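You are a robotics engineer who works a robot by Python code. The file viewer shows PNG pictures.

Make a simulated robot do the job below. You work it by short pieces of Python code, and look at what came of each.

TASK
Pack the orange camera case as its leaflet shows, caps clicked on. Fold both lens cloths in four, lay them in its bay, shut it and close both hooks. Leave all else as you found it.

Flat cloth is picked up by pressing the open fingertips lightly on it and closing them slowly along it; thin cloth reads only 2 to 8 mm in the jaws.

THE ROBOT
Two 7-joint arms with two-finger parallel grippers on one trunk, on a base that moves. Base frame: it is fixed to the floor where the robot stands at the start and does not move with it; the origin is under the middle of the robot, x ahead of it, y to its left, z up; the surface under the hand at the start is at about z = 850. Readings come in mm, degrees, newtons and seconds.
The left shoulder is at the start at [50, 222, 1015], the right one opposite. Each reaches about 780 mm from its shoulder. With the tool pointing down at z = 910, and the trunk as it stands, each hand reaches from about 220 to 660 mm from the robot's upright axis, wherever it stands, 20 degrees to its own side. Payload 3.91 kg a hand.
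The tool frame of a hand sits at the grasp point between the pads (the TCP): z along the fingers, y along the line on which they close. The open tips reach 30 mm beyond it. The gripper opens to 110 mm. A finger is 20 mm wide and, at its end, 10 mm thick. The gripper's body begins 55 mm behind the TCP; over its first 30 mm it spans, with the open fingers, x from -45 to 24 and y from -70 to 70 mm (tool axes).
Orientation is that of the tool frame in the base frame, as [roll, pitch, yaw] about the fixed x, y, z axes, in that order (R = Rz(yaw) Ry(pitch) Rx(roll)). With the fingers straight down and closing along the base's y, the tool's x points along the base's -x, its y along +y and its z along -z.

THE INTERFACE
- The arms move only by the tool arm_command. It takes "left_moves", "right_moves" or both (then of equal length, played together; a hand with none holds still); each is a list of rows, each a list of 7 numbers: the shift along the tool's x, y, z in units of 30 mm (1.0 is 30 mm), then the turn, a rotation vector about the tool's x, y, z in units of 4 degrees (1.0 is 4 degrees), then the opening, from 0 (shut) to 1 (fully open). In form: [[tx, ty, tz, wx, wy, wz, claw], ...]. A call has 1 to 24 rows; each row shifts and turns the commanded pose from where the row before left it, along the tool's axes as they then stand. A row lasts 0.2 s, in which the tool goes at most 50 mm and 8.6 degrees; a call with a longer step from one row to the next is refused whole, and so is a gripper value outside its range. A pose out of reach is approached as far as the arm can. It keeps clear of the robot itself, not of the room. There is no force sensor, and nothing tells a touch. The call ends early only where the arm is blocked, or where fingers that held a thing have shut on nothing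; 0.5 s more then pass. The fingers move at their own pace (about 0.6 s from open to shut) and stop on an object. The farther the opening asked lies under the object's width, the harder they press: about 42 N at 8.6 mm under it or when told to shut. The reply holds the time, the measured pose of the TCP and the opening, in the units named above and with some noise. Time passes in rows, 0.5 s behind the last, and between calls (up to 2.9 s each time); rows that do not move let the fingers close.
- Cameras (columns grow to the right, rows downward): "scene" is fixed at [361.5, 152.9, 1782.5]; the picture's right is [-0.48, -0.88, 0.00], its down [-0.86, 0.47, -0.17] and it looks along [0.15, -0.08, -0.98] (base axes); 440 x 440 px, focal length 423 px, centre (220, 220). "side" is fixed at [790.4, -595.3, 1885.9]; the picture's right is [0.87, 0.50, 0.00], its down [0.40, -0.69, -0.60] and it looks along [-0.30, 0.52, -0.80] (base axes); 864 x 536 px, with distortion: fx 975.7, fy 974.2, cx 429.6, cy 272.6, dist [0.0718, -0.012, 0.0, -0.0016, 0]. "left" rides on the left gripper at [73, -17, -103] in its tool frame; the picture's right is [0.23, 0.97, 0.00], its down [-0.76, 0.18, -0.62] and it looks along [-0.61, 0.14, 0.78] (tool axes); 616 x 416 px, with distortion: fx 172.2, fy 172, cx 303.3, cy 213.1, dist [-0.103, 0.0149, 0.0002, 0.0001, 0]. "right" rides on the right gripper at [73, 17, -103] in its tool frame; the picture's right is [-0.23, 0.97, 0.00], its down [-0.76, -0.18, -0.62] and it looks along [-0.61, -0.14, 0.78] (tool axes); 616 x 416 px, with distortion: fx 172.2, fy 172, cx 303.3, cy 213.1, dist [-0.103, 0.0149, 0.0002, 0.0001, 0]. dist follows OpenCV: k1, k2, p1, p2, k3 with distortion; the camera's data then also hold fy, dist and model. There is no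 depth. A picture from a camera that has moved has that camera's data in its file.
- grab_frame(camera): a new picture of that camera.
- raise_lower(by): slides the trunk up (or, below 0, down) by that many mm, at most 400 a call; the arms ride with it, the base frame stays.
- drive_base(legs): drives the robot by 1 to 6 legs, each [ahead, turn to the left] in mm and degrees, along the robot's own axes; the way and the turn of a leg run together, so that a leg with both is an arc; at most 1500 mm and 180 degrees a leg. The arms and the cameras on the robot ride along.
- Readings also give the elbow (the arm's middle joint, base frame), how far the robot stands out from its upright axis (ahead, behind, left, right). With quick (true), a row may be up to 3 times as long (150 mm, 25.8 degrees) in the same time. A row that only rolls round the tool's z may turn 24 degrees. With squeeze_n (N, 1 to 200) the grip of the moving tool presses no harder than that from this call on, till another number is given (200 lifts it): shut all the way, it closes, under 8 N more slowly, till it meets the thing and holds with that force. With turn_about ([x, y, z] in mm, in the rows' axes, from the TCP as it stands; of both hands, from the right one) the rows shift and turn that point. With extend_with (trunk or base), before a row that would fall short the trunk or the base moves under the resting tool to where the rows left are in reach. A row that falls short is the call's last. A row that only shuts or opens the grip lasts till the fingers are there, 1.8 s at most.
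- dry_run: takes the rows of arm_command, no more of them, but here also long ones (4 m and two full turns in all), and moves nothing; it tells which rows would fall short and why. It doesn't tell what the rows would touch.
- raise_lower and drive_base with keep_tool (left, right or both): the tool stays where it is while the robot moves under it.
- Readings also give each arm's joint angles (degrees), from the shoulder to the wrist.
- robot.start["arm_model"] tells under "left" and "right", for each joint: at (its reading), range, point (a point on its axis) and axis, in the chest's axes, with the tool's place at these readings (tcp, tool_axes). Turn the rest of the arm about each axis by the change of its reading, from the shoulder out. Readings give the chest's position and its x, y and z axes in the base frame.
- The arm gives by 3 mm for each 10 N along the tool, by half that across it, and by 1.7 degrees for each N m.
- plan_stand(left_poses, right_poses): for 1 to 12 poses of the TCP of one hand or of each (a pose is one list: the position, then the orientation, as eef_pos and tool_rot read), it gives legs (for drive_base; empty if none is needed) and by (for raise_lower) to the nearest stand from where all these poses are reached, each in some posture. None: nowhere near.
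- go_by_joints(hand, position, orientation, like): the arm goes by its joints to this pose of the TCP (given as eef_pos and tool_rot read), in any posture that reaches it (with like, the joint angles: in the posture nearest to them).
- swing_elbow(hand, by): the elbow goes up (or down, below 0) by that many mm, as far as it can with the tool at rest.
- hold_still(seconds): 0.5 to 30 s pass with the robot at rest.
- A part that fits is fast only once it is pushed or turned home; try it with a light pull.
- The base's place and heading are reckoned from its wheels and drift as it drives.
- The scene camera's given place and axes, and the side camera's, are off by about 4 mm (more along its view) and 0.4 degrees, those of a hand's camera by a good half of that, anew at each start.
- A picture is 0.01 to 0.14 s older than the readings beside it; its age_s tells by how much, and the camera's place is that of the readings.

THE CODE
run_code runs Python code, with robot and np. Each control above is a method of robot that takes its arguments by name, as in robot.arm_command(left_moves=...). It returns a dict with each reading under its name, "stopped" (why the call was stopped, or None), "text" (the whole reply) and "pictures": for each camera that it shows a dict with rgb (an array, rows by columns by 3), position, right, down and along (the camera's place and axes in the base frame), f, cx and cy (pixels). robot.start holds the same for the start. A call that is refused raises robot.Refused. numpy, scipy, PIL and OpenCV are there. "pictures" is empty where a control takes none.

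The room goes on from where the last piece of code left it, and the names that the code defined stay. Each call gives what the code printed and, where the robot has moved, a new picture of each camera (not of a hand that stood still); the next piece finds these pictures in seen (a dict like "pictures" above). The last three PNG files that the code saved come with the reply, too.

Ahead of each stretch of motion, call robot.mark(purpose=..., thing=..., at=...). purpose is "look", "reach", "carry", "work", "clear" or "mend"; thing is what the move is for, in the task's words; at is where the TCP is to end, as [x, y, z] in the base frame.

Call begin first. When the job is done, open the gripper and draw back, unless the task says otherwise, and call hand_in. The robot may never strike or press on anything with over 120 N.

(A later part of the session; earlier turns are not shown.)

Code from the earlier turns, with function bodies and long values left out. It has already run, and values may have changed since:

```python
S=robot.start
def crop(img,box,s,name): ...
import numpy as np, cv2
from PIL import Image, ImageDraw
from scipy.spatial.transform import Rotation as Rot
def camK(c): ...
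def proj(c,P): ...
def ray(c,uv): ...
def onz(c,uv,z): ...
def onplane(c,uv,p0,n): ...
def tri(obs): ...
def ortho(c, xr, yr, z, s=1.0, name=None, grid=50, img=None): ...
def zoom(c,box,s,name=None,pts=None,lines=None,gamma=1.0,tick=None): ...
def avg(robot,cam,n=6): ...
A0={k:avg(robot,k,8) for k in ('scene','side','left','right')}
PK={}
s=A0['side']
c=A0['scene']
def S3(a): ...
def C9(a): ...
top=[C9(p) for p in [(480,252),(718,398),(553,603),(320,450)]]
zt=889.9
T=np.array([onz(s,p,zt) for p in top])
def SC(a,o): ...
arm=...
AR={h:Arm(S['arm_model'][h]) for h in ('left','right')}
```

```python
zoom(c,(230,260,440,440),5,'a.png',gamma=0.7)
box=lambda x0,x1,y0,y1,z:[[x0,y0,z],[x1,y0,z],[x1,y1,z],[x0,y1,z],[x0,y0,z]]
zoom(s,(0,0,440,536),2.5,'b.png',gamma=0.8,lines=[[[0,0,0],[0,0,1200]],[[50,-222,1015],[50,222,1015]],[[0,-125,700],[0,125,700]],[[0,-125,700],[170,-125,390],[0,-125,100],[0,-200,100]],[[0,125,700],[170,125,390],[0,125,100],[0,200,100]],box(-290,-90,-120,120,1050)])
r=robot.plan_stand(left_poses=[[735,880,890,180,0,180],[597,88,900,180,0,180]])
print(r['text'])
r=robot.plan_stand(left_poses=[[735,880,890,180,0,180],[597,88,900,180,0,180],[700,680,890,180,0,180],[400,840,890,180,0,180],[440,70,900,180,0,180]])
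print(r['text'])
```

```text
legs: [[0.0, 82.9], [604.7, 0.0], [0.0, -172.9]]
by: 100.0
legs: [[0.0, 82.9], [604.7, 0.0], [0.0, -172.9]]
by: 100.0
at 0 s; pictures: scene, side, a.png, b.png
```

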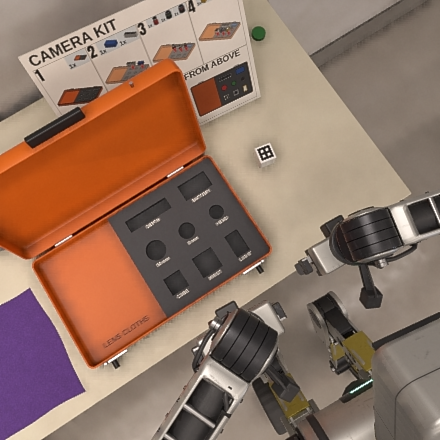

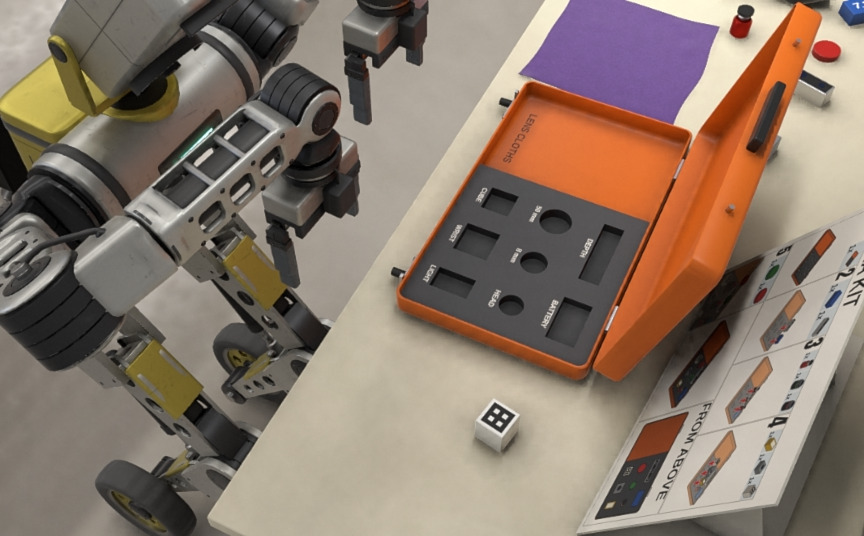

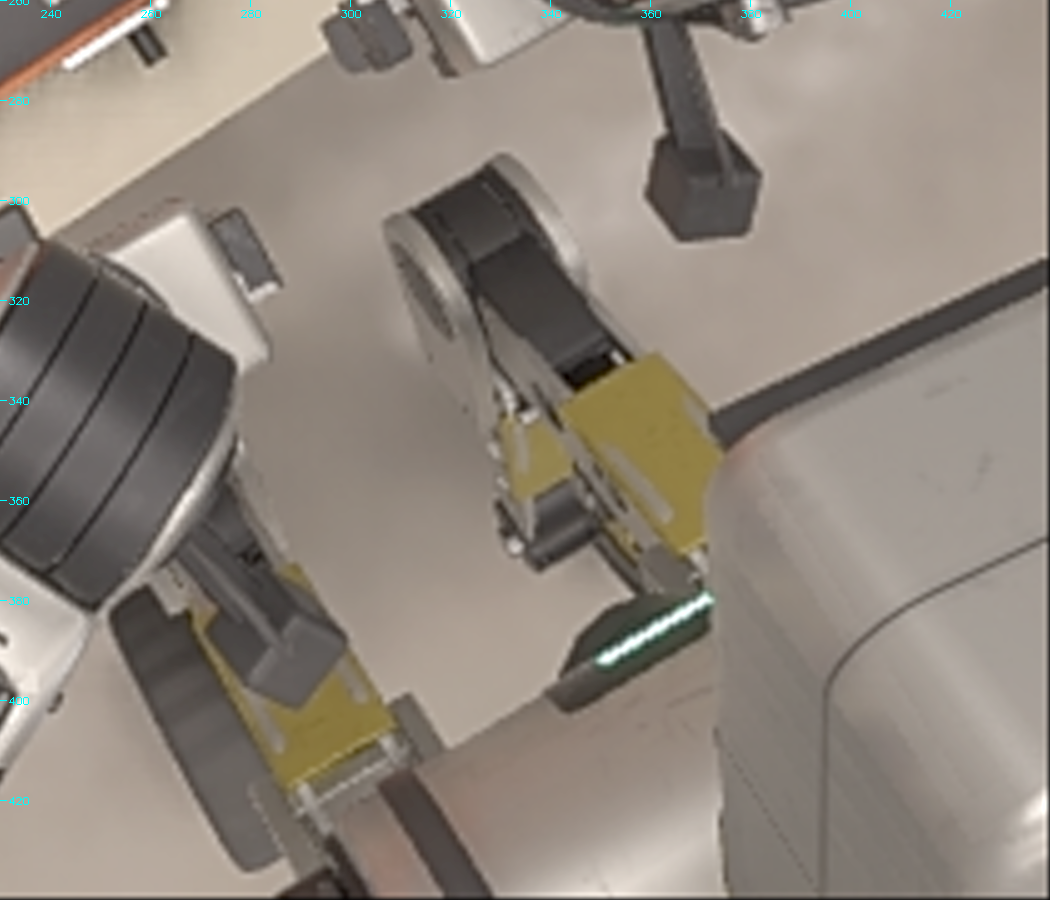

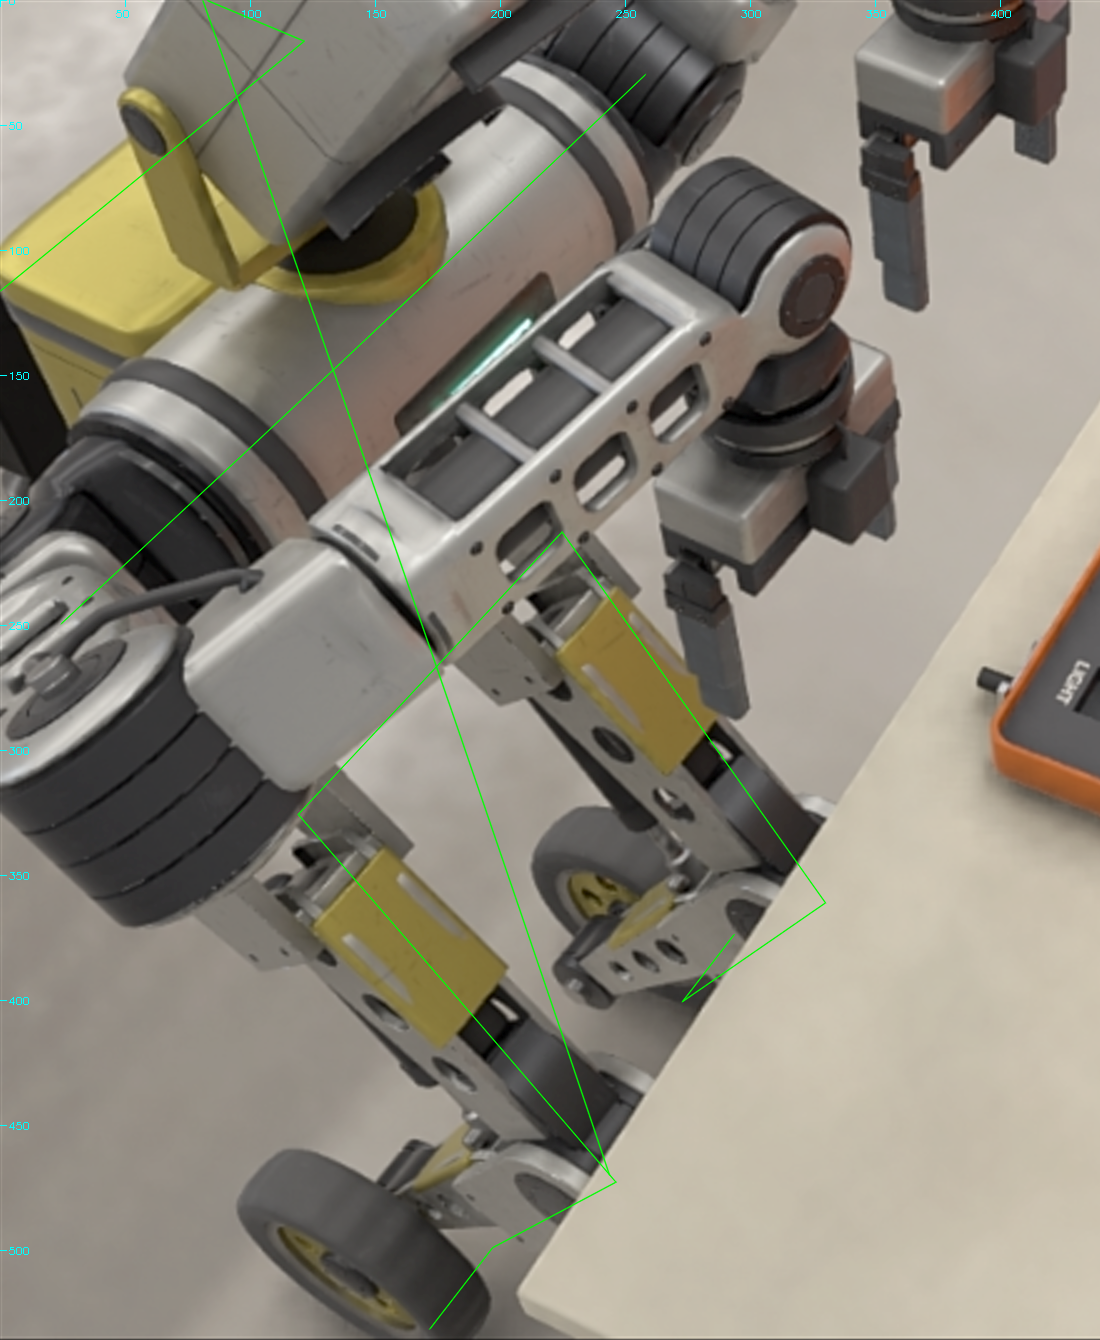

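```python
mot = r'''
from scipy.spatial.transform import Slerp
def RPY(r): return Rot.from_euler('xyz',r,degrees=True).as_matrix()
def toRPY(R): return Rot.from_matrix(R).as_euler('xyz',degrees=True)
def Rz(a): return Rot.from_euler('z',a,degrees=True).as_matrix()
def Rd(psi,tilt=0,side=0):
    # fingers down; psi = heading of the tool's -x (camera is on the opposite side); tilt>0: tips lean toward psi; side>0: tips lean to tool +y
    return Rz(psi)@RPY([180,0,180])@Rot.from_euler('y',-tilt,degrees=True).as_matrix()@Rot.from_euler('x',-side,degrees=True).as_matrix()
def ang(Ra,Rb): return np.degrees(np.linalg.norm(Rot.from_matrix(Ra.T@Rb).as_rotvec()))
def interp(a,b,t):
    w=Rot.from_matrix(a[1].T@b[1]).as_rotvec()
    return (a[0]+(b[0]-a[0])*t,a[1]@Rot.from_rotvec(w*t).as_matrix(),a[2]+(b[2]-a[2])*t)
def dense(W,blend=40,n=40):
    W=[(np.array(w[0],float),np.array(w[1],float),float(w[2])) for w in W]
    L=[max(np.linalg.norm(W[i+1][0]-W[i][0]),2*ang(W[i][1],W[i+1][1]),1e-6) for i in range(len(W)-1)]
    out=[W[0]];cur=W[0]
    for i in range(1,len(W)):
        if i<len(W)-1 and blend>0:
            b=min(blend,0.5*L[i-1],0.5*L[i])
            A=interp(W[i],W[i-1],b/L[i-1]);B=interp(W[i],W[i+1],b/L[i])
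            out+=[interp(cur,A,t) for t in np.linspace(0,1,n)[1:]]
            out+=[interp(interp(A,W[i],t),interp(W[i],B,t),t) for t in np.linspace(0,1,16)[1:]]
            cur=B
        else:
            out+=[interp(cur,W[i],t) for t in np.linspace(0,1,n)[1:]];cur=W[i]
    return out
def seglen(D,v,w):
    return np.array([max(np.linalg.norm(D[i+1][0]-D[i][0])/v,ang(D[i][1],D[i+1][1])/w,1e-9) for i in range(len(D)-1)])
def profile(T,n=None,ease=True):
    if n is None: n=int(np.ceil(T+(1.4 if ease and T>1 else 0)))
    n=max(n,1);wt=np.ones(n)
    if ease and n>=3:
        wt[0]=wt[-1]=0.45
        if n>=6: wt[1]=wt[-2]=0.85
    return np.cumsum(wt)/wt.sum()
def sample(D,fr,s):
    out=[]
    for f in fr:
        x=f*s[-1];i=min(max(np.searchsorted(s,x)-1,0),len(D)-2)
        out.append(interp(D[i],D[i+1],np.clip((x-s[i])/(s[i+1]-s[i]),0,1)))
    return out
def path(W,v=42,w=7.5,blend=40,n=None,ease=True):
    D=dense(W,blend);s=np.r_[0,np.cumsum(seglen(D,v,w))]
    return sample(D,profile(s[-1],n,ease),s)
def torows(p0,R0,ps):
    rows=[]
    for p,R,g in ps:
        rows.append(list(R0.T@(p-p0)/30)+list(np.degrees(Rot.from_matrix(R0.T@R).as_rotvec())/4)+[float(np.clip(g/110,0,1))]);p0,R0=p,R
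    return [[float(x) for x in r] for r in rows]
'''
open('mot.py','w').write(mot);exec(mot)
def rel(stand,p,R):
    bx,by,th,dz=stand
    return Rz(-th)@(np.array(p,float)-[bx,by,dz]),Rz(-th)@R
p0=np.array(S['left_eef_pos']);R0=RPY(S['left_tool_rot'])
def test(stand,W):
    ps=[rel(stand,p,R)+(110,) for p,R in W]
    r=robot.dry_run(left_moves=torows(p0,R0,ps));return r
r=test((80,520,-86,50),[([480,450,1080],Rd(-30)),([700,860,1000],Rd(20)),([735,880,900],Rd(20)),([735,880,1000],Rd(20)),([500,500,1000],Rd(10)),([597,88,1000],Rd(4)),([597,88,900],Rd(4))])
print(r)
hb=lambda x0,x1,y0,y1,z:[np.array(S['right_eef_pos'])+RPY(S['right_tool_rot'])@np.array(q) for q in box(x0,x1,y0,y1,z)]
zoom(s,(230,80,400,310),5,'a.png',gamma=0.8,lines=[hb(-45,24,-70,70,-55),hb(-30,30,-85,85,-120),hb(-10,10,-65,65,30)])
```

```text
{'stopped': None, 'text': 'left hand would fall short: row 1, 2, 3, 4, 5, 6 (row 1: joint 1, 6 at its end (1 is at the shoulder); short by 158.0 mm and 27.0 degrees; another posture of the arm reaches the last pose; with extend_with the robot looks for a place from which the rows are in reach)', 'left hand would fall short': 'row 1, 2, 3, 4, 5, 6 (row 1: joint 1, 6 at its end (1 is at the shoulder); short by 158.0 mm and 27.0 degrees; another posture of the arm reaches the last pose; with extend_with the robot looks for a place from which the rows are in reach)', 'pictures': {}}
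at 0 s; pictures: scene, side, a.png
```

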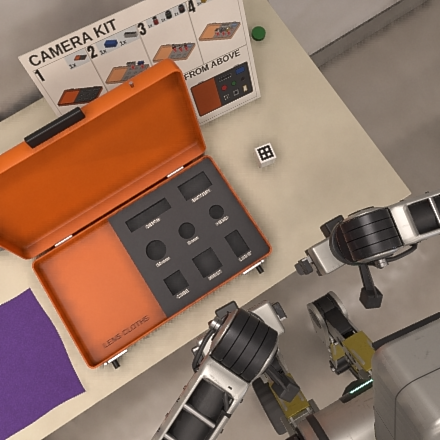

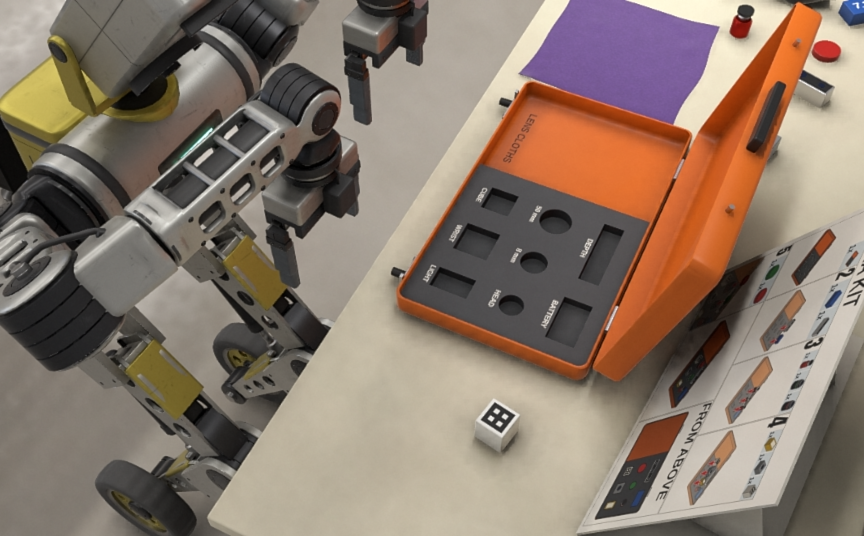

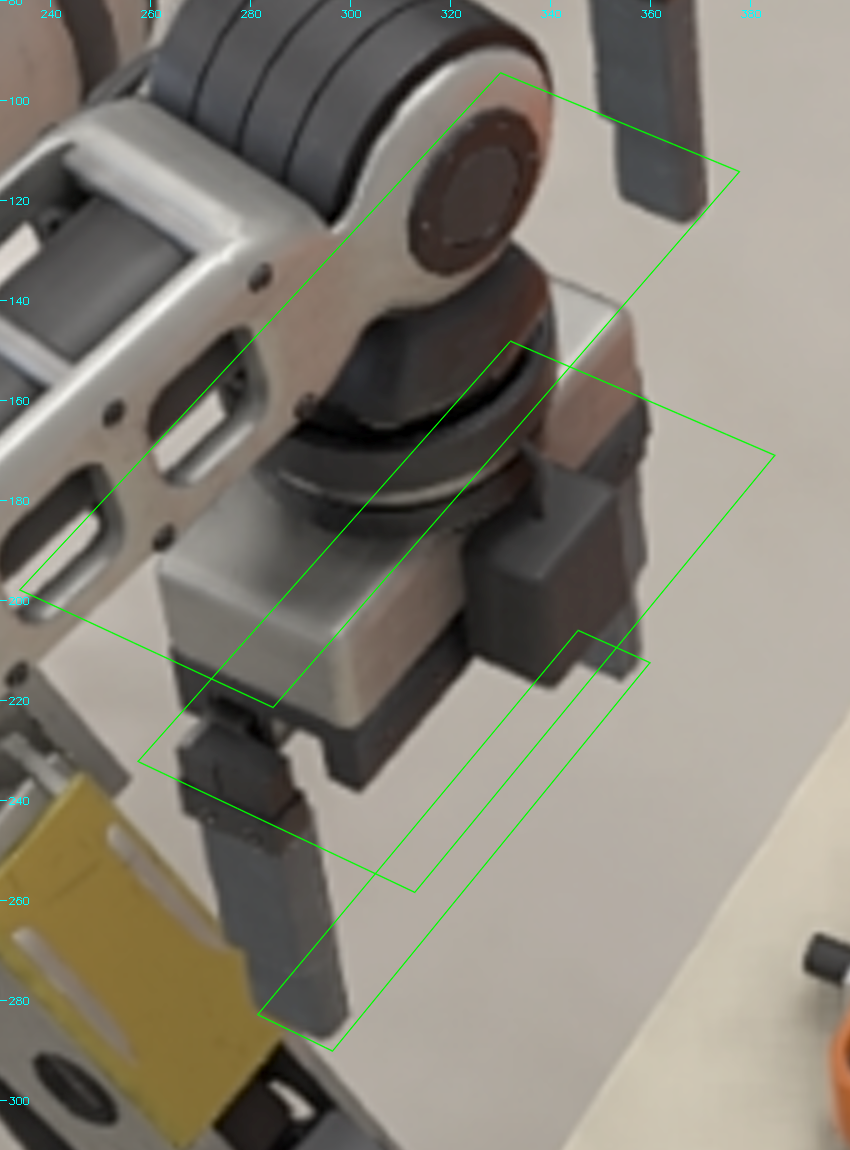

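```python
def test(stand,W,pre=[]):
    ps=pre+[rel(stand,p,R)+(110,) for p,R in W]
    try:
        r=robot.dry_run(left_moves=torows(p0,R0,ps));return r['text'][:260]
    except robot.Refused as e: return 'REF '+str(e)
for stand in [(80,520,-86,60),(80,500,-70,60),(85,465,-55,60),(100,440,-45,60),(85,465,-55,120),(80,500,-70,120),(80,520,-86,120)]:
    print(stand)
    pre=[(np.array([400,200,1030.]),Rd(0),110)]
    W=[([640,480,1000],Rd(-10)),([735,880,980],Rd(10)),([735,880,900],Rd(10)),([735,880,980],Rd(10)),([560,520,980],Rd(10)),([597,88,970],Rd(4)),([597,88,910],Rd(4))]
    W=[([560,300,1000],Rd(-30)),([580,560,1000],Rd(-10))]+W[1:]
    print('  ',test(stand,W,pre))
    W=W[:2]+[([550,760,980],Rd(10)),([400,840,980],Rd(10)),([400,840,900],Rd(10)),([400,840,980],Rd(10)),([550,760,980],Rd(10)),([560,520,980],Rd(10)),([440,70,970],Rd(4)),([440,70,910],Rd(4))]
    print('  ',test(stand,W,pre))
```

```text
(80, 520, -86, 60)
   left hand would fall short: row 3, 4, 5, 6, 7 (row 3: joint 2, 6 at its end (1 is at the shoulder); short by 59.0 mm and 4.0 degrees; another posture of the arm reaches the last pose; with extend_with the robot looks for a place from which the rows are in reac
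   left hand would fall short: row 3, 4, 5, 6, 7, 8, 9 (row 3: joint 2, 6 at its end (1 is at the shoulder); short by 59.0 mm and 4.0 degrees; another posture of the arm reaches the last pose; with extend_with the robot looks for a place from which the rows are i
(80, 500, -70, 60)
   every row is in reach
   left hand would fall short: row 4, 5, 6, 7, 8, 9 (row 4: joint 2, 6 at its end (1 is at the shoulder); short by 138.0 mm and 14.0 degrees; another posture of the arm reaches the last pose; with extend_with the robot looks for a place from which the rows are in
(85, 465, -55, 60)
   every row is in reach
   left hand would fall short: row 5, 6, 7, 8 (row 5: joint 2, 6 at its end (1 is at the shoulder); short by 172.0 mm and 0.0 degrees; another posture of the arm reaches the last pose; with extend_with the robot looks for a place from which the rows are in reach)
(100, 440, -45, 60)
   every row is in reach
   left hand would fall short: row 5, 6, 7, 8 (row 5: joint 2, 6 at its end (1 is at the shoulder); short by 116.0 mm and 0.0 degrees; another posture of the arm reaches the last pose; with extend_with the robot looks for a place from which the rows are in reach)
(85, 465, -55, 120)
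   every row is in reach
   left hand would fall short: row 4, 5, 6, 7, 8 (row 4: joint 2, 6 at its end (1 is at the shoulder); short by 30.0 mm and 3.0 degrees; another posture of the arm reaches the last pose; with extend_with the robot looks for a place from which the rows are in reac
(80, 500, -70, 120)
   every row is in reach
   left hand would fall short: row 4, 5, 6, 7, 8, 9 (row 4: joint 2, 6 at its end (1 is at the shoulder); short by 153.0 mm and 15.0 degrees; another posture of the arm reaches the last pose; with extend_with the robot looks for a place from which the rows are in
(80, 520, -86, 120)
   left hand would fall short: row 3, 4, 5, 6, 7 (row 3: joint 2, 6 at its end (1 is at the shoulder); short by 73.0 mm and 5.0 degrees; another posture of the arm reaches the last pose; with extend_with the robot looks for a place from which the rows are in reac
   left hand would fall short: row 3, 4, 5, 6, 7, 8, 9, 10 (row 3: joint 2, 6 at its end (1 is at the shoulder); short by 73.0 mm and 5.0 degrees; another posture of the arm reaches the last pose; with extend_with the robot looks for a place from which the rows a
at 0 s; pictures: scene, side
```

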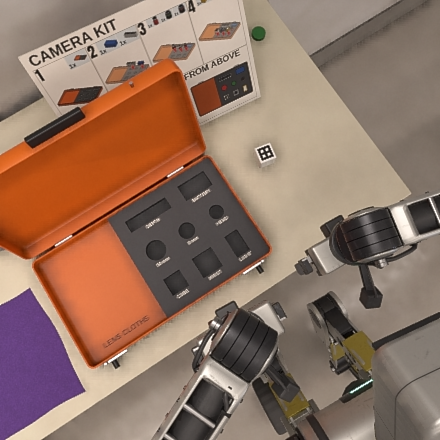

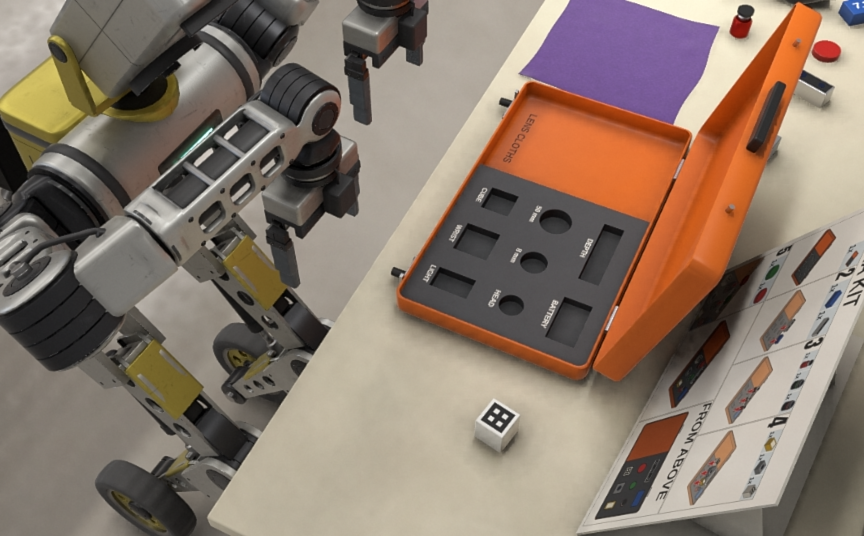

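```python
robot.mark(purpose='reach',thing='battery',at=[735,880,900])
r=robot.drive_base(legs=[[99,-93],[-533,0],[0,38]])
print(r['text'])
```

```text
time: 8.9
left_eef_pos: [370.5, 320.9, 1102.7]
left_tool_rot: [180.0, 0.0, 126.6]
left_finger_gap: 109.9
left_joint angles: [153.9, 39.8, -110.5, 106.6, 141.5, -99.8, 62.3]
left_elbow: [481.0, 580.0, 1228.0]
right_eef_pos: [223.5, 170.0, 1046.5]
right_tool_rot: [179.9, 0.0, 126.6]
right_finger_gap: 109.9
right_joint angles: [127.6, 24.9, -90.0, 101.8, -53.1, 97.9, -100.3]
right_elbow: [-38.0, 59.0, 1185.0]
trunk travel left (down, up): [-257.0, 225.0]
robot x, y, heading: [64.1, 468.7, -53.1]
stands out: [380.0, 290.0, 470.0, 380.0]
chest position: [64.7, 472.3, 1015.0]
chest axes: [[0.5971, -0.8022, 0.0], [0.8022, 0.5971, 0.0002], [-0.0001, -0.0001, 1.0]]
at 9 s; pictures: scene, right, left, side
```

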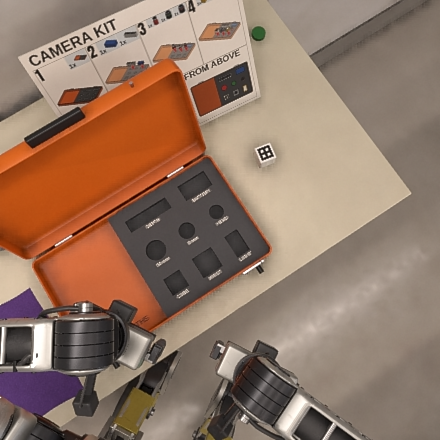

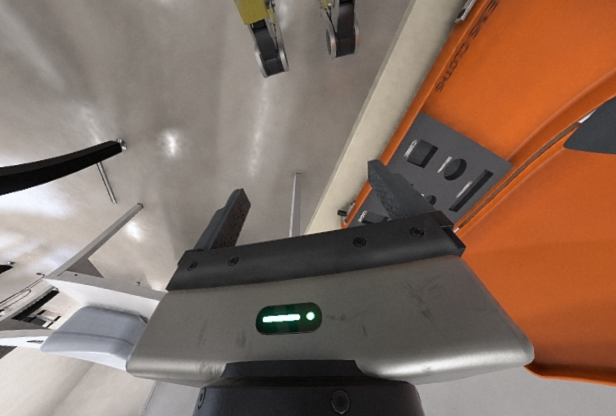

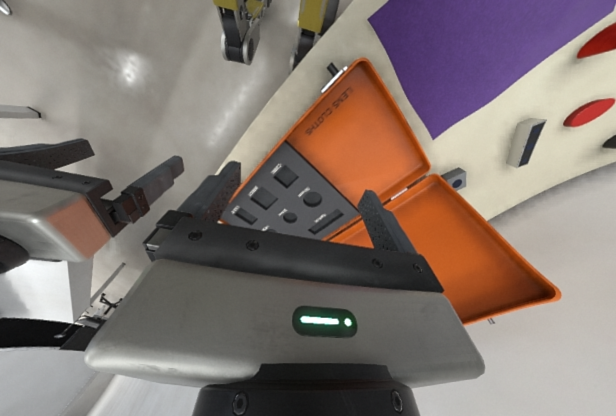

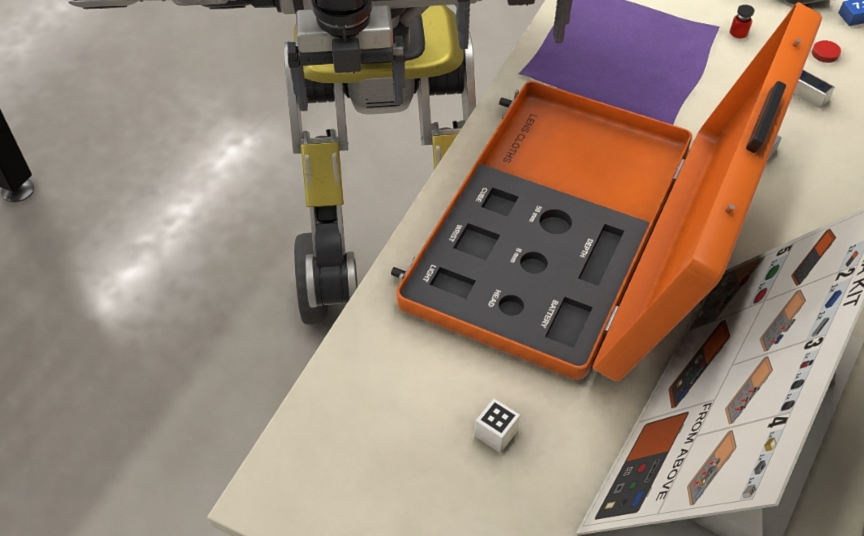

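```python
fit = r'''
from scipy.optimize import least_squares
from scipy.ndimage import map_coordinates, gaussian_filter1d
def gray(c): return c['rgb'].astype(np.float32).mean(2)
def rect_pts(cx,cy,sx,sy,z,step=3.0,m=2.5,n=None):
    # points and outward normals of an axis-aligned rectangle
    P=[];N=[]
    nx,ny=n if n else (max(int(sx/step),2),max(int(sy/step),2))
    for sg in (-1,1):
        for t in np.linspace(-sx/2+m,sx/2-m,nx): P.append([cx+t,cy+sg*sy/2,z]);N.append([0,sg,0])
        for t in np.linspace(-sy/2+m,sy/2-m,ny): P.append([cx+sg*sx/2,cy+t,z]);N.append([sg,0,0])
    return np.array(P,float),np.array(N,float)
def circ_pts(cx,cy,r,z,n=40):
    a=np.linspace(0,2*np.pi,n,endpoint=False);N=np.stack([np.cos(a),np.sin(a),0*a],1)
    return N*r+[cx,cy,z],N
def edges(c,G,P,N,search=2.5,pol=1,thr=2.0,T=None):
    # pol=+1: G rises toward N
    if T is None: T=np.cross(N,[0,0,1.])
    uv=proj(c,P);t=proj(c,P+0.2*T)-uv;t/=np.linalg.norm(t,axis=1)[:,None]+1e-12
    n=np.stack([t[:,1],-t[:,0]],1);sg=np.sign(((proj(c,P+0.2*N)-uv)*n).sum(1));n*=sg[:,None]
    d=np.arange(-search-1,search+1.01,0.25)
    pr=0
    for k in (-0.7,0,0.7):
        Q=uv[:,None,:]+d[None,:,None]*n[:,None,:]+k*t[:,None,:]
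        pr=pr+map_coordinates(G,[Q[...,1],Q[...,0]],order=3,mode='nearest')/3
    g=gaussian_filter1d(pr,1.5,axis=1,order=1,mode='nearest')*4
    g=g*pol if pol else np.abs(g)
    i=np.argmax(g[:,4:-4],1)+4;k=np.arange(len(P))
    a,b,e=g[k,i-1],g[k,i],g[k,i+1]
    off=d[i]+0.25*np.clip(0.5*(a-e)/(a-2*b+e-1e-9),-1,1)
    H,W=G.shape
    ok=(b>thr)&(b>=a)&(b>=e)&(uv[:,0]>3)&(uv[:,0]<W-4)&(uv[:,1]>3)&(uv[:,1]<H-4)
    return uv+off[:,None]*n,n,ok,b
def tf(T,P,vec=False):
    P=np.asarray(P,float)@Rz(T[2]).T
    return P if vec else P+[T[0],T[1],T[3] if len(T)>3 else 0]
def itf(T,P): return (np.asarray(P,float)-[T[0],T[1],T[3] if len(T)>3 else 0])@Rz(T[2])
def pocket_pts(M,keys=None):
    P=[];N=[];K=[]
    for k,v in M.items():
        if keys is not None and k not in keys: continue
        p,n=rect_pts(*v,0,n=NP[k]) if len(v)==4 else circ_pts(*v,0)
        P.append(p);N.append(n);K+=[k]*len(p)
    return np.vstack(P),np.vstack(N),np.array(K)
def pocket_lines(M,T):
    L=[]
    for k,v in M.items():
        if len(v)==4:
            q=np.array([[v[0]+a*v[2]/2,v[1]+b*v[3]/2,0] for a,b in ((-1,-1),(1,-1),(1,1),(-1,1),(-1,-1))])
        else:
            q=circ_pts(*v,0)[0];q=np.vstack([q,q[:1]])
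        L.append(tf(T,q))
    return L
def adjcam(c,x):
    K,d,R,t=camK(c);R2=Rot.from_rotvec(np.radians(x[3:6])).as_matrix()@R
    o=dict(c);o['position']=t+R.T@np.array(x[:3]);o['right'],o['down'],o['along']=R2;return o
'''
open('fit.py','w').write(fit);exec(fit)
T0=np.array([517.6,151.1,3.95,874.6])
M={}
for k,v in PK.items():
    q=itf(T0,v)
    if len(v)==4: M[k]=[q[:,0].mean(),q[:,1].mean(),(q[1,0]+q[2,0]-q[0,0]-q[3,0])/2,(q[0,1]+q[1,1]-q[2,1]-q[3,1])/2]
    else: M[k]=[q[0,0],q[0,1],{'l50':21.5,'l8':18,'head':16}[k]]
NP={k:(int(v[2]/3),int(v[3]/3)) for k,v in M.items() if len(v)==4}
keys=list(M);sizes=[len(M[k]) for k in keys]
def unpack(x):
    o={};i=0
    for k,n in zip(keys,sizes): o[k]=list(x[i:i+n]);i+=n
    return o,x[i:i+6],x[i+6:i+12]
x=np.r_[np.concatenate([M[k] for k in keys]),np.zeros(12)]
cams=[A0['side'],A0['scene']];Gs=[gray(k) for k in cams]
for it in range(3):
    Mx,a,b=unpack(x);P,N,K=pocket_pts(Mx)
    obs=[edges(adjcam(cc,ad),G,tf(T0,P),tf(T0,N,True),search=2 if it==0 else 1.25,thr=1.5) for cc,ad,G in zip(cams,(a,b),Gs)]
    def res(x):
        Mx,a,b=unpack(x);P,N,K=pocket_pts(Mx);o=[]
        for cc,ad,(q,n,ok,st) in zip(cams,(a,b),obs): o.append((((proj(adjcam(cc,ad),tf(T0,P))-q)*n).sum(1))[ok]/0.2)
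        return np.r_[np.concatenate(o),a/[4,4,6,.4,.4,.4]*2,b/[4,4,6,.4,.4,.4]*2]
    sol=least_squares(res,x,loss='soft_l1');x=sol.x
M,aS,aC=unpack(x)
np.set_printoptions(precision=2)
for k in M: print(k,np.array(M[k]))
print(aS,aC,np.std(sol.fun)*0.2,[o[2].sum() for o in obs],len(P))
zoom(adjcam(A0['side'],aS),(400,170,640,360),6,'a.png',gamma=0.75,lines=pocket_lines(M,T0))
zoom(seen['left'],(200,130,380,260),7,'b.png',gamma=0.75,lines=pocket_lines(M,T0))
zoom(seen['right'],(340,110,520,240),7,'c.png',gamma=0.75,lines=pocket_lines(M,T0))
A1=dict(seen)
```

```text
cube [-76.73  81.71  39.86  40.35]
wrist [-76.69   3.37  48.07  48.46]
light [-78.72 -72.86  56.02  32.29]
depth [ 80.41  55.54  28.06 102.6 ]
batt [ 80.32 -64.86  38.16  68.42]
l50 [ 5.38 81.64 21.95]
l8 [ 5.32  3.39 17.97]
head [  5.3  -72.82  16.01]
[-1.85  0.43 -1.07 -0.04 -0.32 -0.07] [-2.18 -0.07  1.94 -0.16  0.25 -0.22] 0.21364798744860714 [np.int64(440), np.int64(404)] 440
at 9 s; pictures: a.png, b.png, c.png
```

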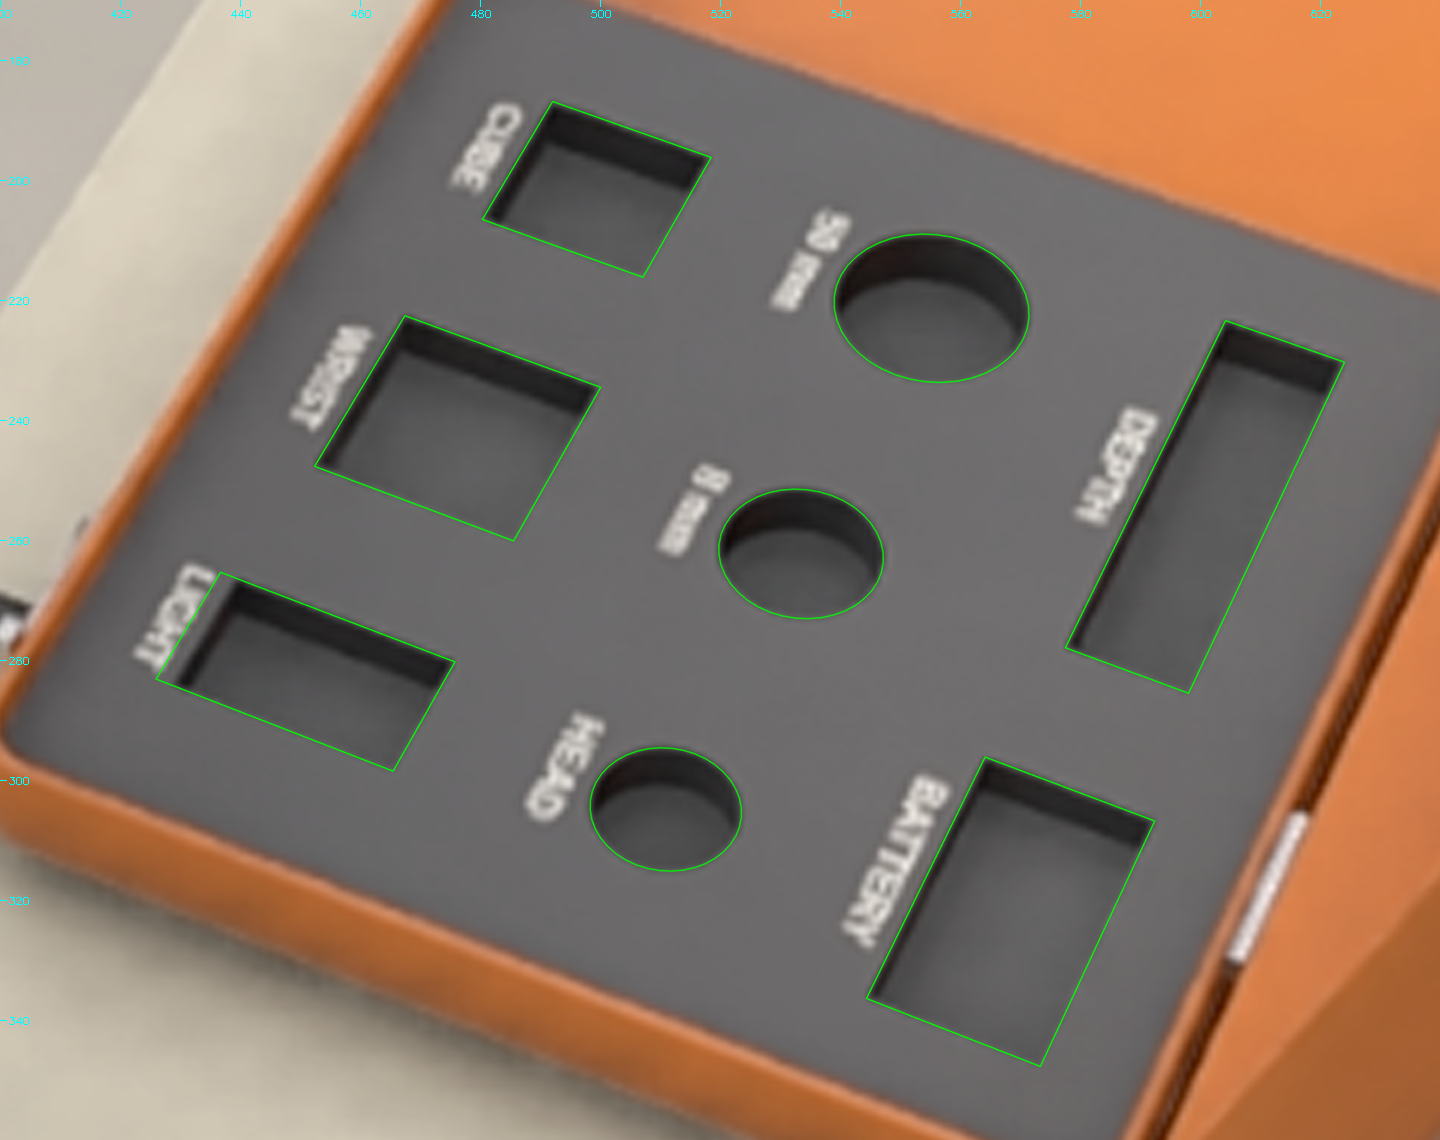

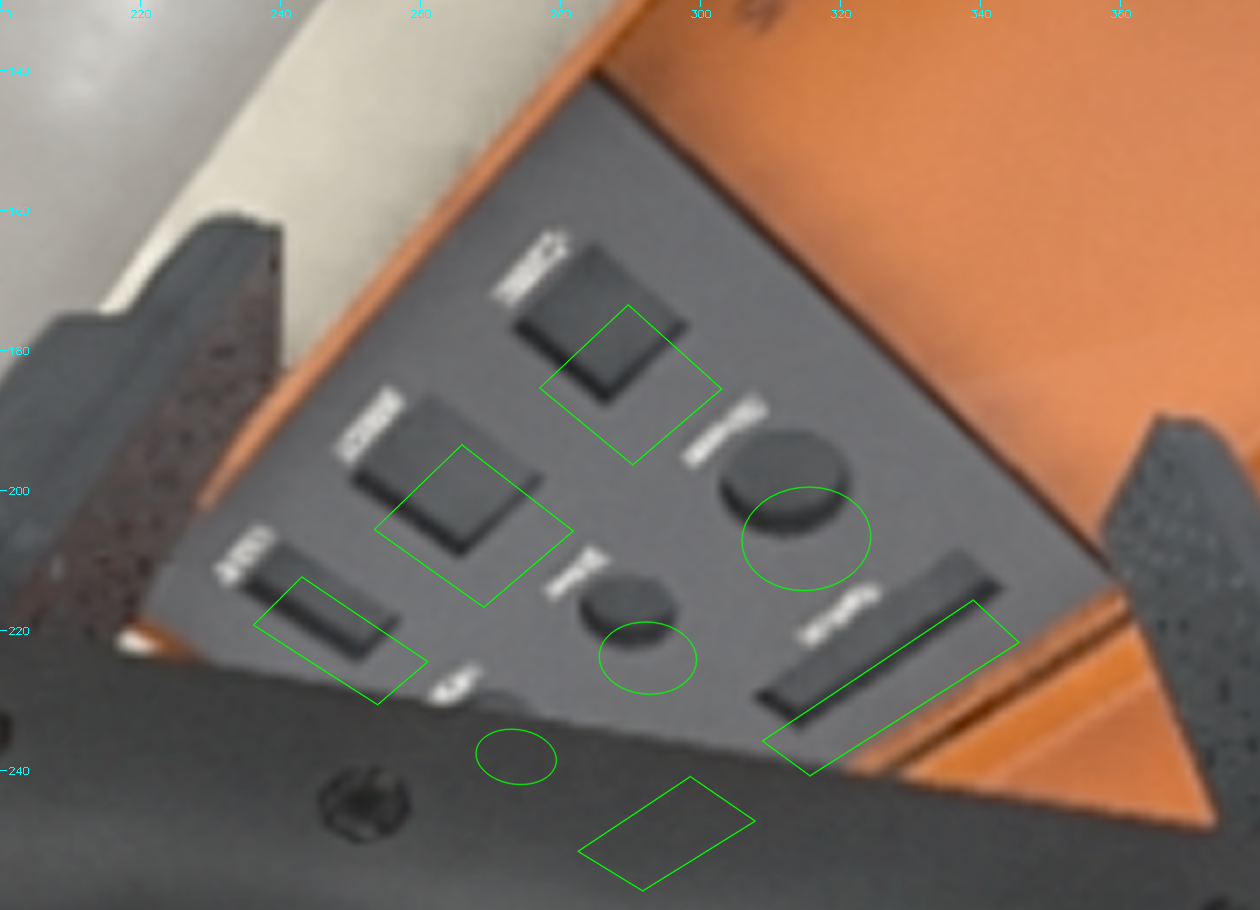

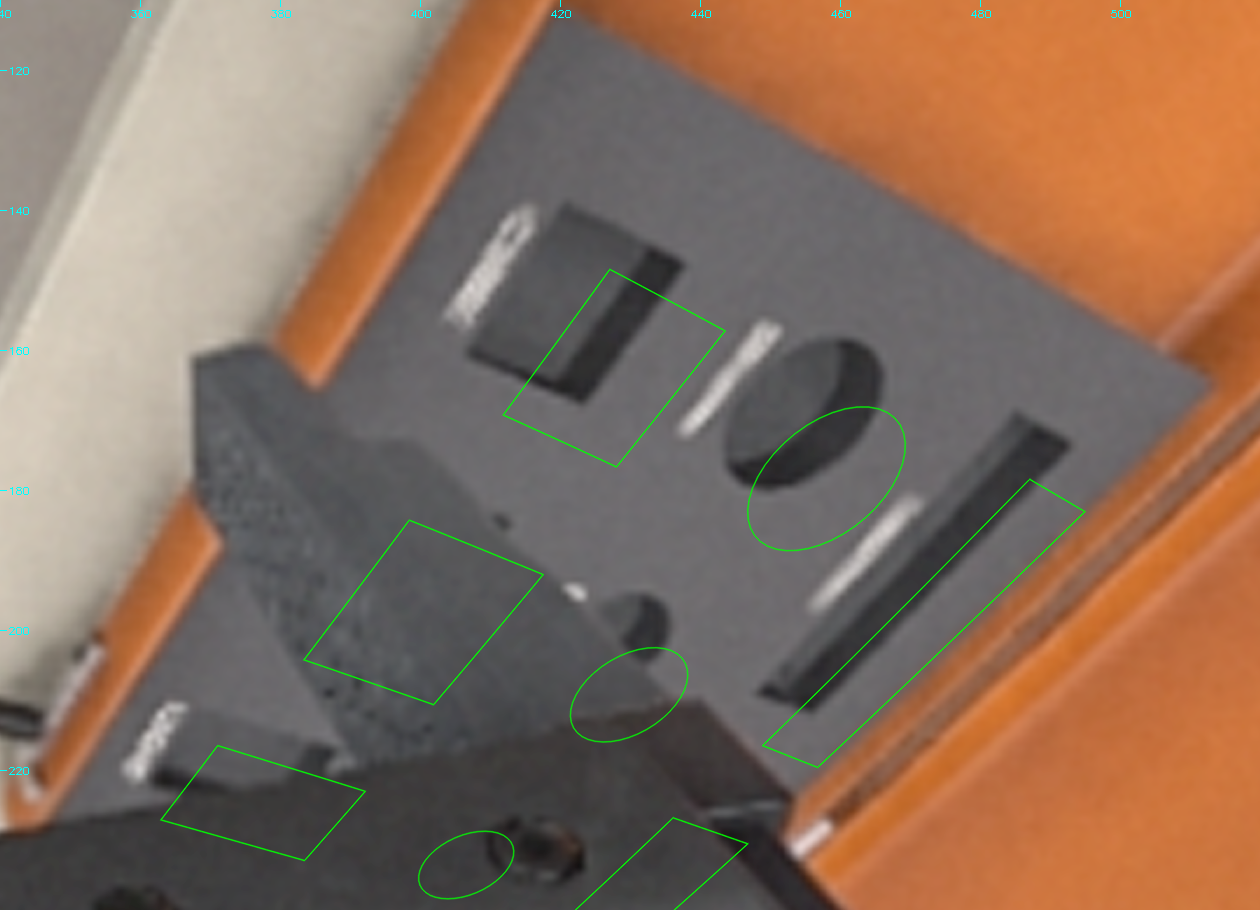

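```python
M={'cube':[-76.7,81.6,40,40],'wrist':[-76.7,3.4,48,48],'light':[-76.7,-72.8,52,32],'depth':[80.35,55.5,28,102.2],'batt':[80.35,-64.85,38,68.2],'l50':[5.35,81.6,22],'l8':[5.35,3.4,18],'head':[5.35,-72.8,16]}
reg = r'''
CAMT={'left':np.array([73,-17,-103.]),'right':np.array([73,17,-103.])}
_S=robot.start
CAMX={}
for h in ('left','right'):
    _R=RPY(_S[h+'_tool_rot']);_K,_d,_Rc,_t=camK(_S['pictures'][h])
    CAMX[h]=(_R.T@(_t-np.array(_S[h+'_eef_pos'])),_Rc@_R)
def tool_of(c,h):
    K,d,Rc,t=camK(c);R=Rc.T@CAMX[h][1];return t-R@CAMX[h][0],R
def boxc(x0,x1,y0,y1,z0,z1): return np.array([[x,y,z] for x in (x0,x1) for y in (y0,y1) for z in (z0,z1)],float)
def hull_mask(m,c,P):
    E=np.vstack([np.linspace(a,b,6) for a in P for b in P]) if len(P)<=8 else P
    uv=proj(c,E);uv=uv[uv[:,0]>-5000]
    if len(uv)>2: cv2.fillConvexPoly(m,cv2.convexHull(np.round(uv).astype(np.int32)),1)
def gmask(c,h,gap,extra=[],dil=3):
    p,R=tool_of(c,h);m=np.zeros(c['rgb'].shape[:2],np.uint8)
    if h=='left': poly=[(140,235),(168,208),(300,231),(425,252),(445,292),(488,365),(488,416),(80,416),(82,355),(145,262)]
    else: poly=[(163,290),(182,250),(300,230),(442,209),(468,243),(537,345),(537,416),(123,416),(123,365)]
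    cv2.fillPoly(m,[np.array(poly,np.int32)],1)
    for sg in (-1,1):
        hull_mask(m,c,boxc(-11,11,sg*(gap/2-1),sg*(gap/2+11),0,31)@R.T+p)
        hull_mask(m,c,boxc(-12,12,sg*(gap/2-1),sg*(gap/2+17),-60,5)@R.T+p)
    for P in extra: hull_mask(m,c,np.asarray(P,float))
    return cv2.dilate(m,np.ones((2*dil+1,2*dil+1),np.uint8))
def free(m,uv):
    u=np.clip(np.round(uv).astype(int),[0,0],[m.shape[1]-1,m.shape[0]-1]);return m[u[:,1],u[:,0]]==0
def coarse(c,m,T,keys=None,rng=30,st=2.0,angs=(0,)):
    P,N,K=pocket_pts(M,keys);G=cv2.GaussianBlur(np.minimum(gray(c),np.float32(125)),(0,0),0.8);best=(-1e9,None)
    for a in angs:
      for dx in np.arange(-rng,rng+.1,st):
        for dy in np.arange(-rng,rng+.1,st):
            t=T+[dx,dy,a,0];u1=proj(c,tf(t,P+2*N));u2=proj(c,tf(t,P-2*N));ok=free(m,u1)&free(m,u2)
            v=map_coordinates(G,[u1[:,1],u1[:,0]],order=1,mode='nearest')-map_coordinates(G,[u2[:,1],u2[:,0]],order=1,mode='nearest')
            sc=np.clip(v[ok],-20,20).sum()
            if sc>best[0]:best=(sc,t)
    return best[1]
def case_obs(c,m,T,keys=None,search=1.5):
    P,N,K=pocket_pts(M,keys);G=gray(c)
    q,n,ok,st=edges(c,G,tf(T,P),tf(T,N,True),search=search,thr=1.5)
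    out=q+1.2*n;ok&=free(m,q)&(map_coordinates(G,[out[:,1],out[:,0]],order=1,mode='nearest')<150)
    return P[ok],q[ok],n[ok]
def register(cs,ms,T,keys=None,fixz=False):
    T=np.array(T,float)
    for it in range(4):
        ob=[case_obs(c,m,T,keys,2.0 if it<1 else 1.0) for c,m in zip(cs,ms)]
        z0=T[3]
        f=lambda t:np.r_[np.concatenate([((proj(c,tf(t,P))-q)*n).sum(1)/0.2 for c,(P,q,n) in zip(cs,ob)]),(t[3]-z0)*(1000 if fixz else 0.01)]
        sol=least_squares(f,T,loss='cauchy');T=sol.x
    return T,float(np.median(np.abs(sol.fun))*0.2),len(sol.fun)
'''
open('reg.py','w').write(reg);exec(reg)
A1={k:avg(robot,k,5) for k in ('left','right')}
for h in ('left','right'):
    m=gmask(A0[h],h,110);print('start',h,register([A0[h]],[m],T0))
    m=gmask(A1[h],h,110);t=coarse(A1[h],m,T0);print('now',h,t,register([A1[h]],[m],t))
m=gmask(A1['left'],'left',110)
T1=register([A1['left']],[m],coarse(A1['left'],m,T0))[0]
ortho(A1['left'],(200,1000),(-100,1100),850,1.2,'a.png')
im=A1['left']['rgb'].copy();im[m>0]//=2;Image.fromarray(im).save('b.png')
```

```text
start left (array([516.37, 145.72,   3.76, 870.42]), 0.10189273807916416, 213)
now left [495.6  159.1    3.95 874.6 ] (array([498.98, 158.43,   5.12, 870.71]), 0.08947698986964436, 245)
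start right (array([515.9 , 147.97,   4.16, 870.52]), 0.08391680374127085, 110)
now right [495.6  159.1    3.95 874.6 ] (array([501.21, 161.02,   5.58, 870.32]), 0.07780330584646791, 156)
at 9 s; pictures: a.png, b.png
```

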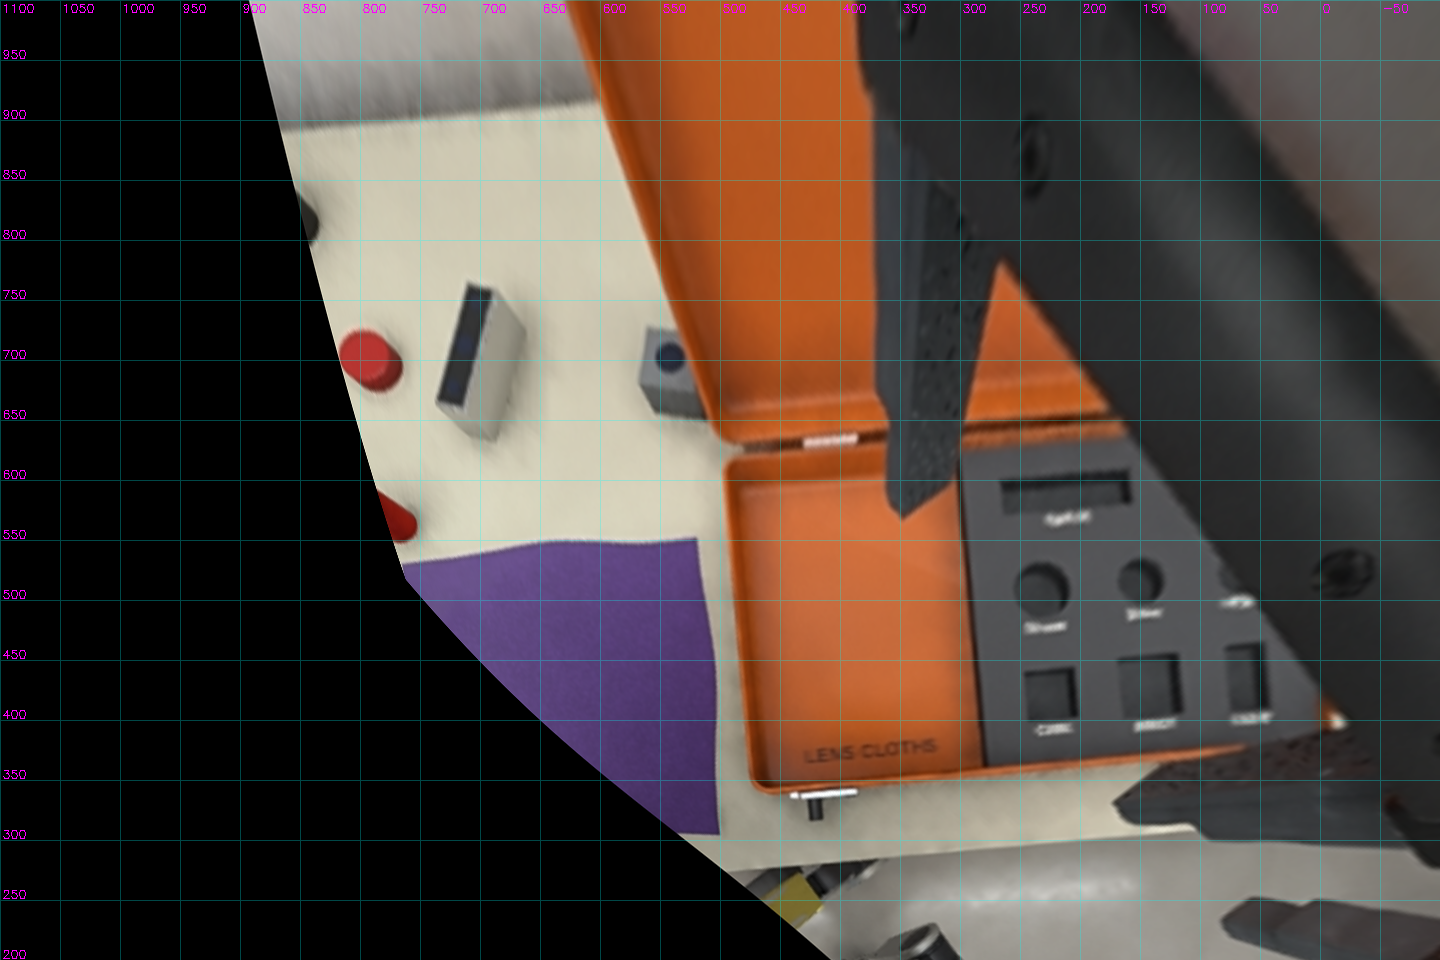

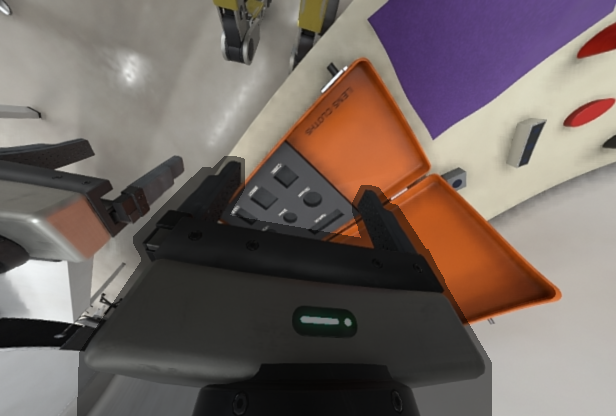

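```python
TW=np.array([516.2,146.5,3.9,870.5])   # case in start frame, by hand cameras
def w2o(P,T=None):
    T=T1 if T is None else T
    return tf(T,itf(T0,P))
sideA=adjcam(A0['side'],aS);sceneA=adjcam(A0['scene'],aC)
for uv in [(838,12.5),(849.3,25.3),(863,22.5)]:
    print(w2o(onz(sideA,uv,854)))
print('top',w2o(onz(sideA,(852.5,10),854+26)))
ctl = r'''
ST={'last':None};CMD={};LOG=[]
def upd(r):
    if 'left_eef_pos' in r: ST['last']=r
    return r
def meas(h):
    r=ST['last'];return np.array(r[h+'_eef_pos'],float),RPY(r[h+'_tool_rot']),r[h+'_finger_gap']
def sync(h=None):
    for k in ([h] if h else ['left','right']):
        p,R,g=meas(k);CMD[k]=(p,R,CMD[k][2] if k in CMD else 110.)
def psi_of(R): return np.degrees(np.arctan2(R[1,1],R[0,1]))-90
def rep(h):
    r=ST['last'];p,R,g=meas(h)
    print(h,'t',r['time'],'pos',p,'d',p-CMD[h][0],'dang %.2f'%ang(R,CMD[h][1]),'psi %.1f'%psi_of(R),'gap',g,'q',np.round(r[h+'_joint angles']).astype(int),'elbow',np.array(r[h+'_elbow']),'chest z',r['chest position'][2],'STOP: '+str(r['stopped']) if r['stopped'] else '')
def fill(h,W):
    out=[CMD[h]]
    for w in W:
        w=list(w)+[None]*(3-len(w));a=out[-1]
        out.append((a[0] if w[0] is None else np.array(w[0],float),a[1] if w[1] is None else w[1],a[2] if w[2] is None else w[2]))
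    return out
def dry(h,W,**k):
    ps=path(fill(h,W),n=24,ease=False,**k)
    t=robot.dry_run(**{h+'_moves':torows(CMD[h][0],CMD[h][1],ps)})['text'];print('dry:',t[:330]);return 'every row is in reach' in t
def send(PS,quiet=False,**kw):
    n=len(next(iter(PS.values())));nch=int(np.ceil(n/24));cuts=np.linspace(0,n,nch+1).round().astype(int)
    for a,b in zip(cuts[:-1],cuts[1:]):
        r=upd(robot.arm_command(**{h+'_moves':torows(CMD[h][0],CMD[h][1],PS[h][a:b]) for h in PS},**kw))
        for h in PS: CMD[h]=PS[h][b-1]
        if r['stopped'] or 'short' in r['text']:
            print('!!',r['text']);
            for h in PS: rep(h)
            raise RuntimeError('stopped')
    if not quiet:
        for h in PS: rep(h)
    return r
def go(h,W,v=42,w=7.5,blend=40,n=None,hold=0,check=True,ease=True,**kw):
    ps=path(fill(h,W),v,w,blend,n,ease)
    if check and len(ps)>3:
        q=ps if len(ps)<=24 else [ps[i] for i in np.linspace(0,len(ps)-1,24).round().astype(int)]
        t=robot.dry_run(**{h+'_moves':torows(CMD[h][0],CMD[h][1],q)})['text']
        if 'every row is in reach' not in t: raise RuntimeError(t)
    return send({h:ps+[ps[-1]]*hold},**kw)
def grip(h,g,n=1,**kw):
    p,R,_=CMD[h];return send({h:[(p,R,g)]*n},**kw)
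def drive(legs,**k):
    r=upd(robot.drive_base(legs=legs,**k));sync();print('base',r['robot x, y, heading'],r['stopped']);return r
def lift(by,**k):
    r=upd(robot.raise_lower(by=by,**k));sync();print('chest',r['chest position'],r['stopped']);return r
'''
open('ctl.py','w').write(ctl);exec(ctl)
upd(r);sync()
print(CMD['left'])
```

```text
[688.   895.66 850.11]
[713.35 872.83 850.11]
[730.07 890.55 850.11]
top [708.24 875.82 876.11]
(array([ 370.5,  320.9, 1102.7]), array([[-0.6,  0.8,  0. ],
       [ 0.8,  0.6,  0. ],
       [ 0. ,  0. , -1. ]]), 110.0)
at 9 s; pictures: none, as the robot has not moved
```

```python
robot.mark(purpose='reach',thing='battery',at=[722,907,895])
lift(90)
W=[([500,450,1070],Rd(-20)),([600,720,1020],Rd(25)),([712,897,990],Rd(47),70)]
if dry('left',W,blend=150): go('left',W,blend=150,v=46)
```

```text
chest [64.8, 472.3, 1104.3] None
dry: left hand would fall short: row 8, 9, 10, 11, 12, 13, 14, 15, 16, 17, 18, 19, 20, 21 (row 8: joint 1, 6 at its end (1 is at the shoulder); short by 9.0 mm and 1.0 degrees; another posture of the arm reaches the last pose; with extend_with the robot looks for a place from which the rows are in reach)
at 11 s; pictures: scene, right, left, side
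```

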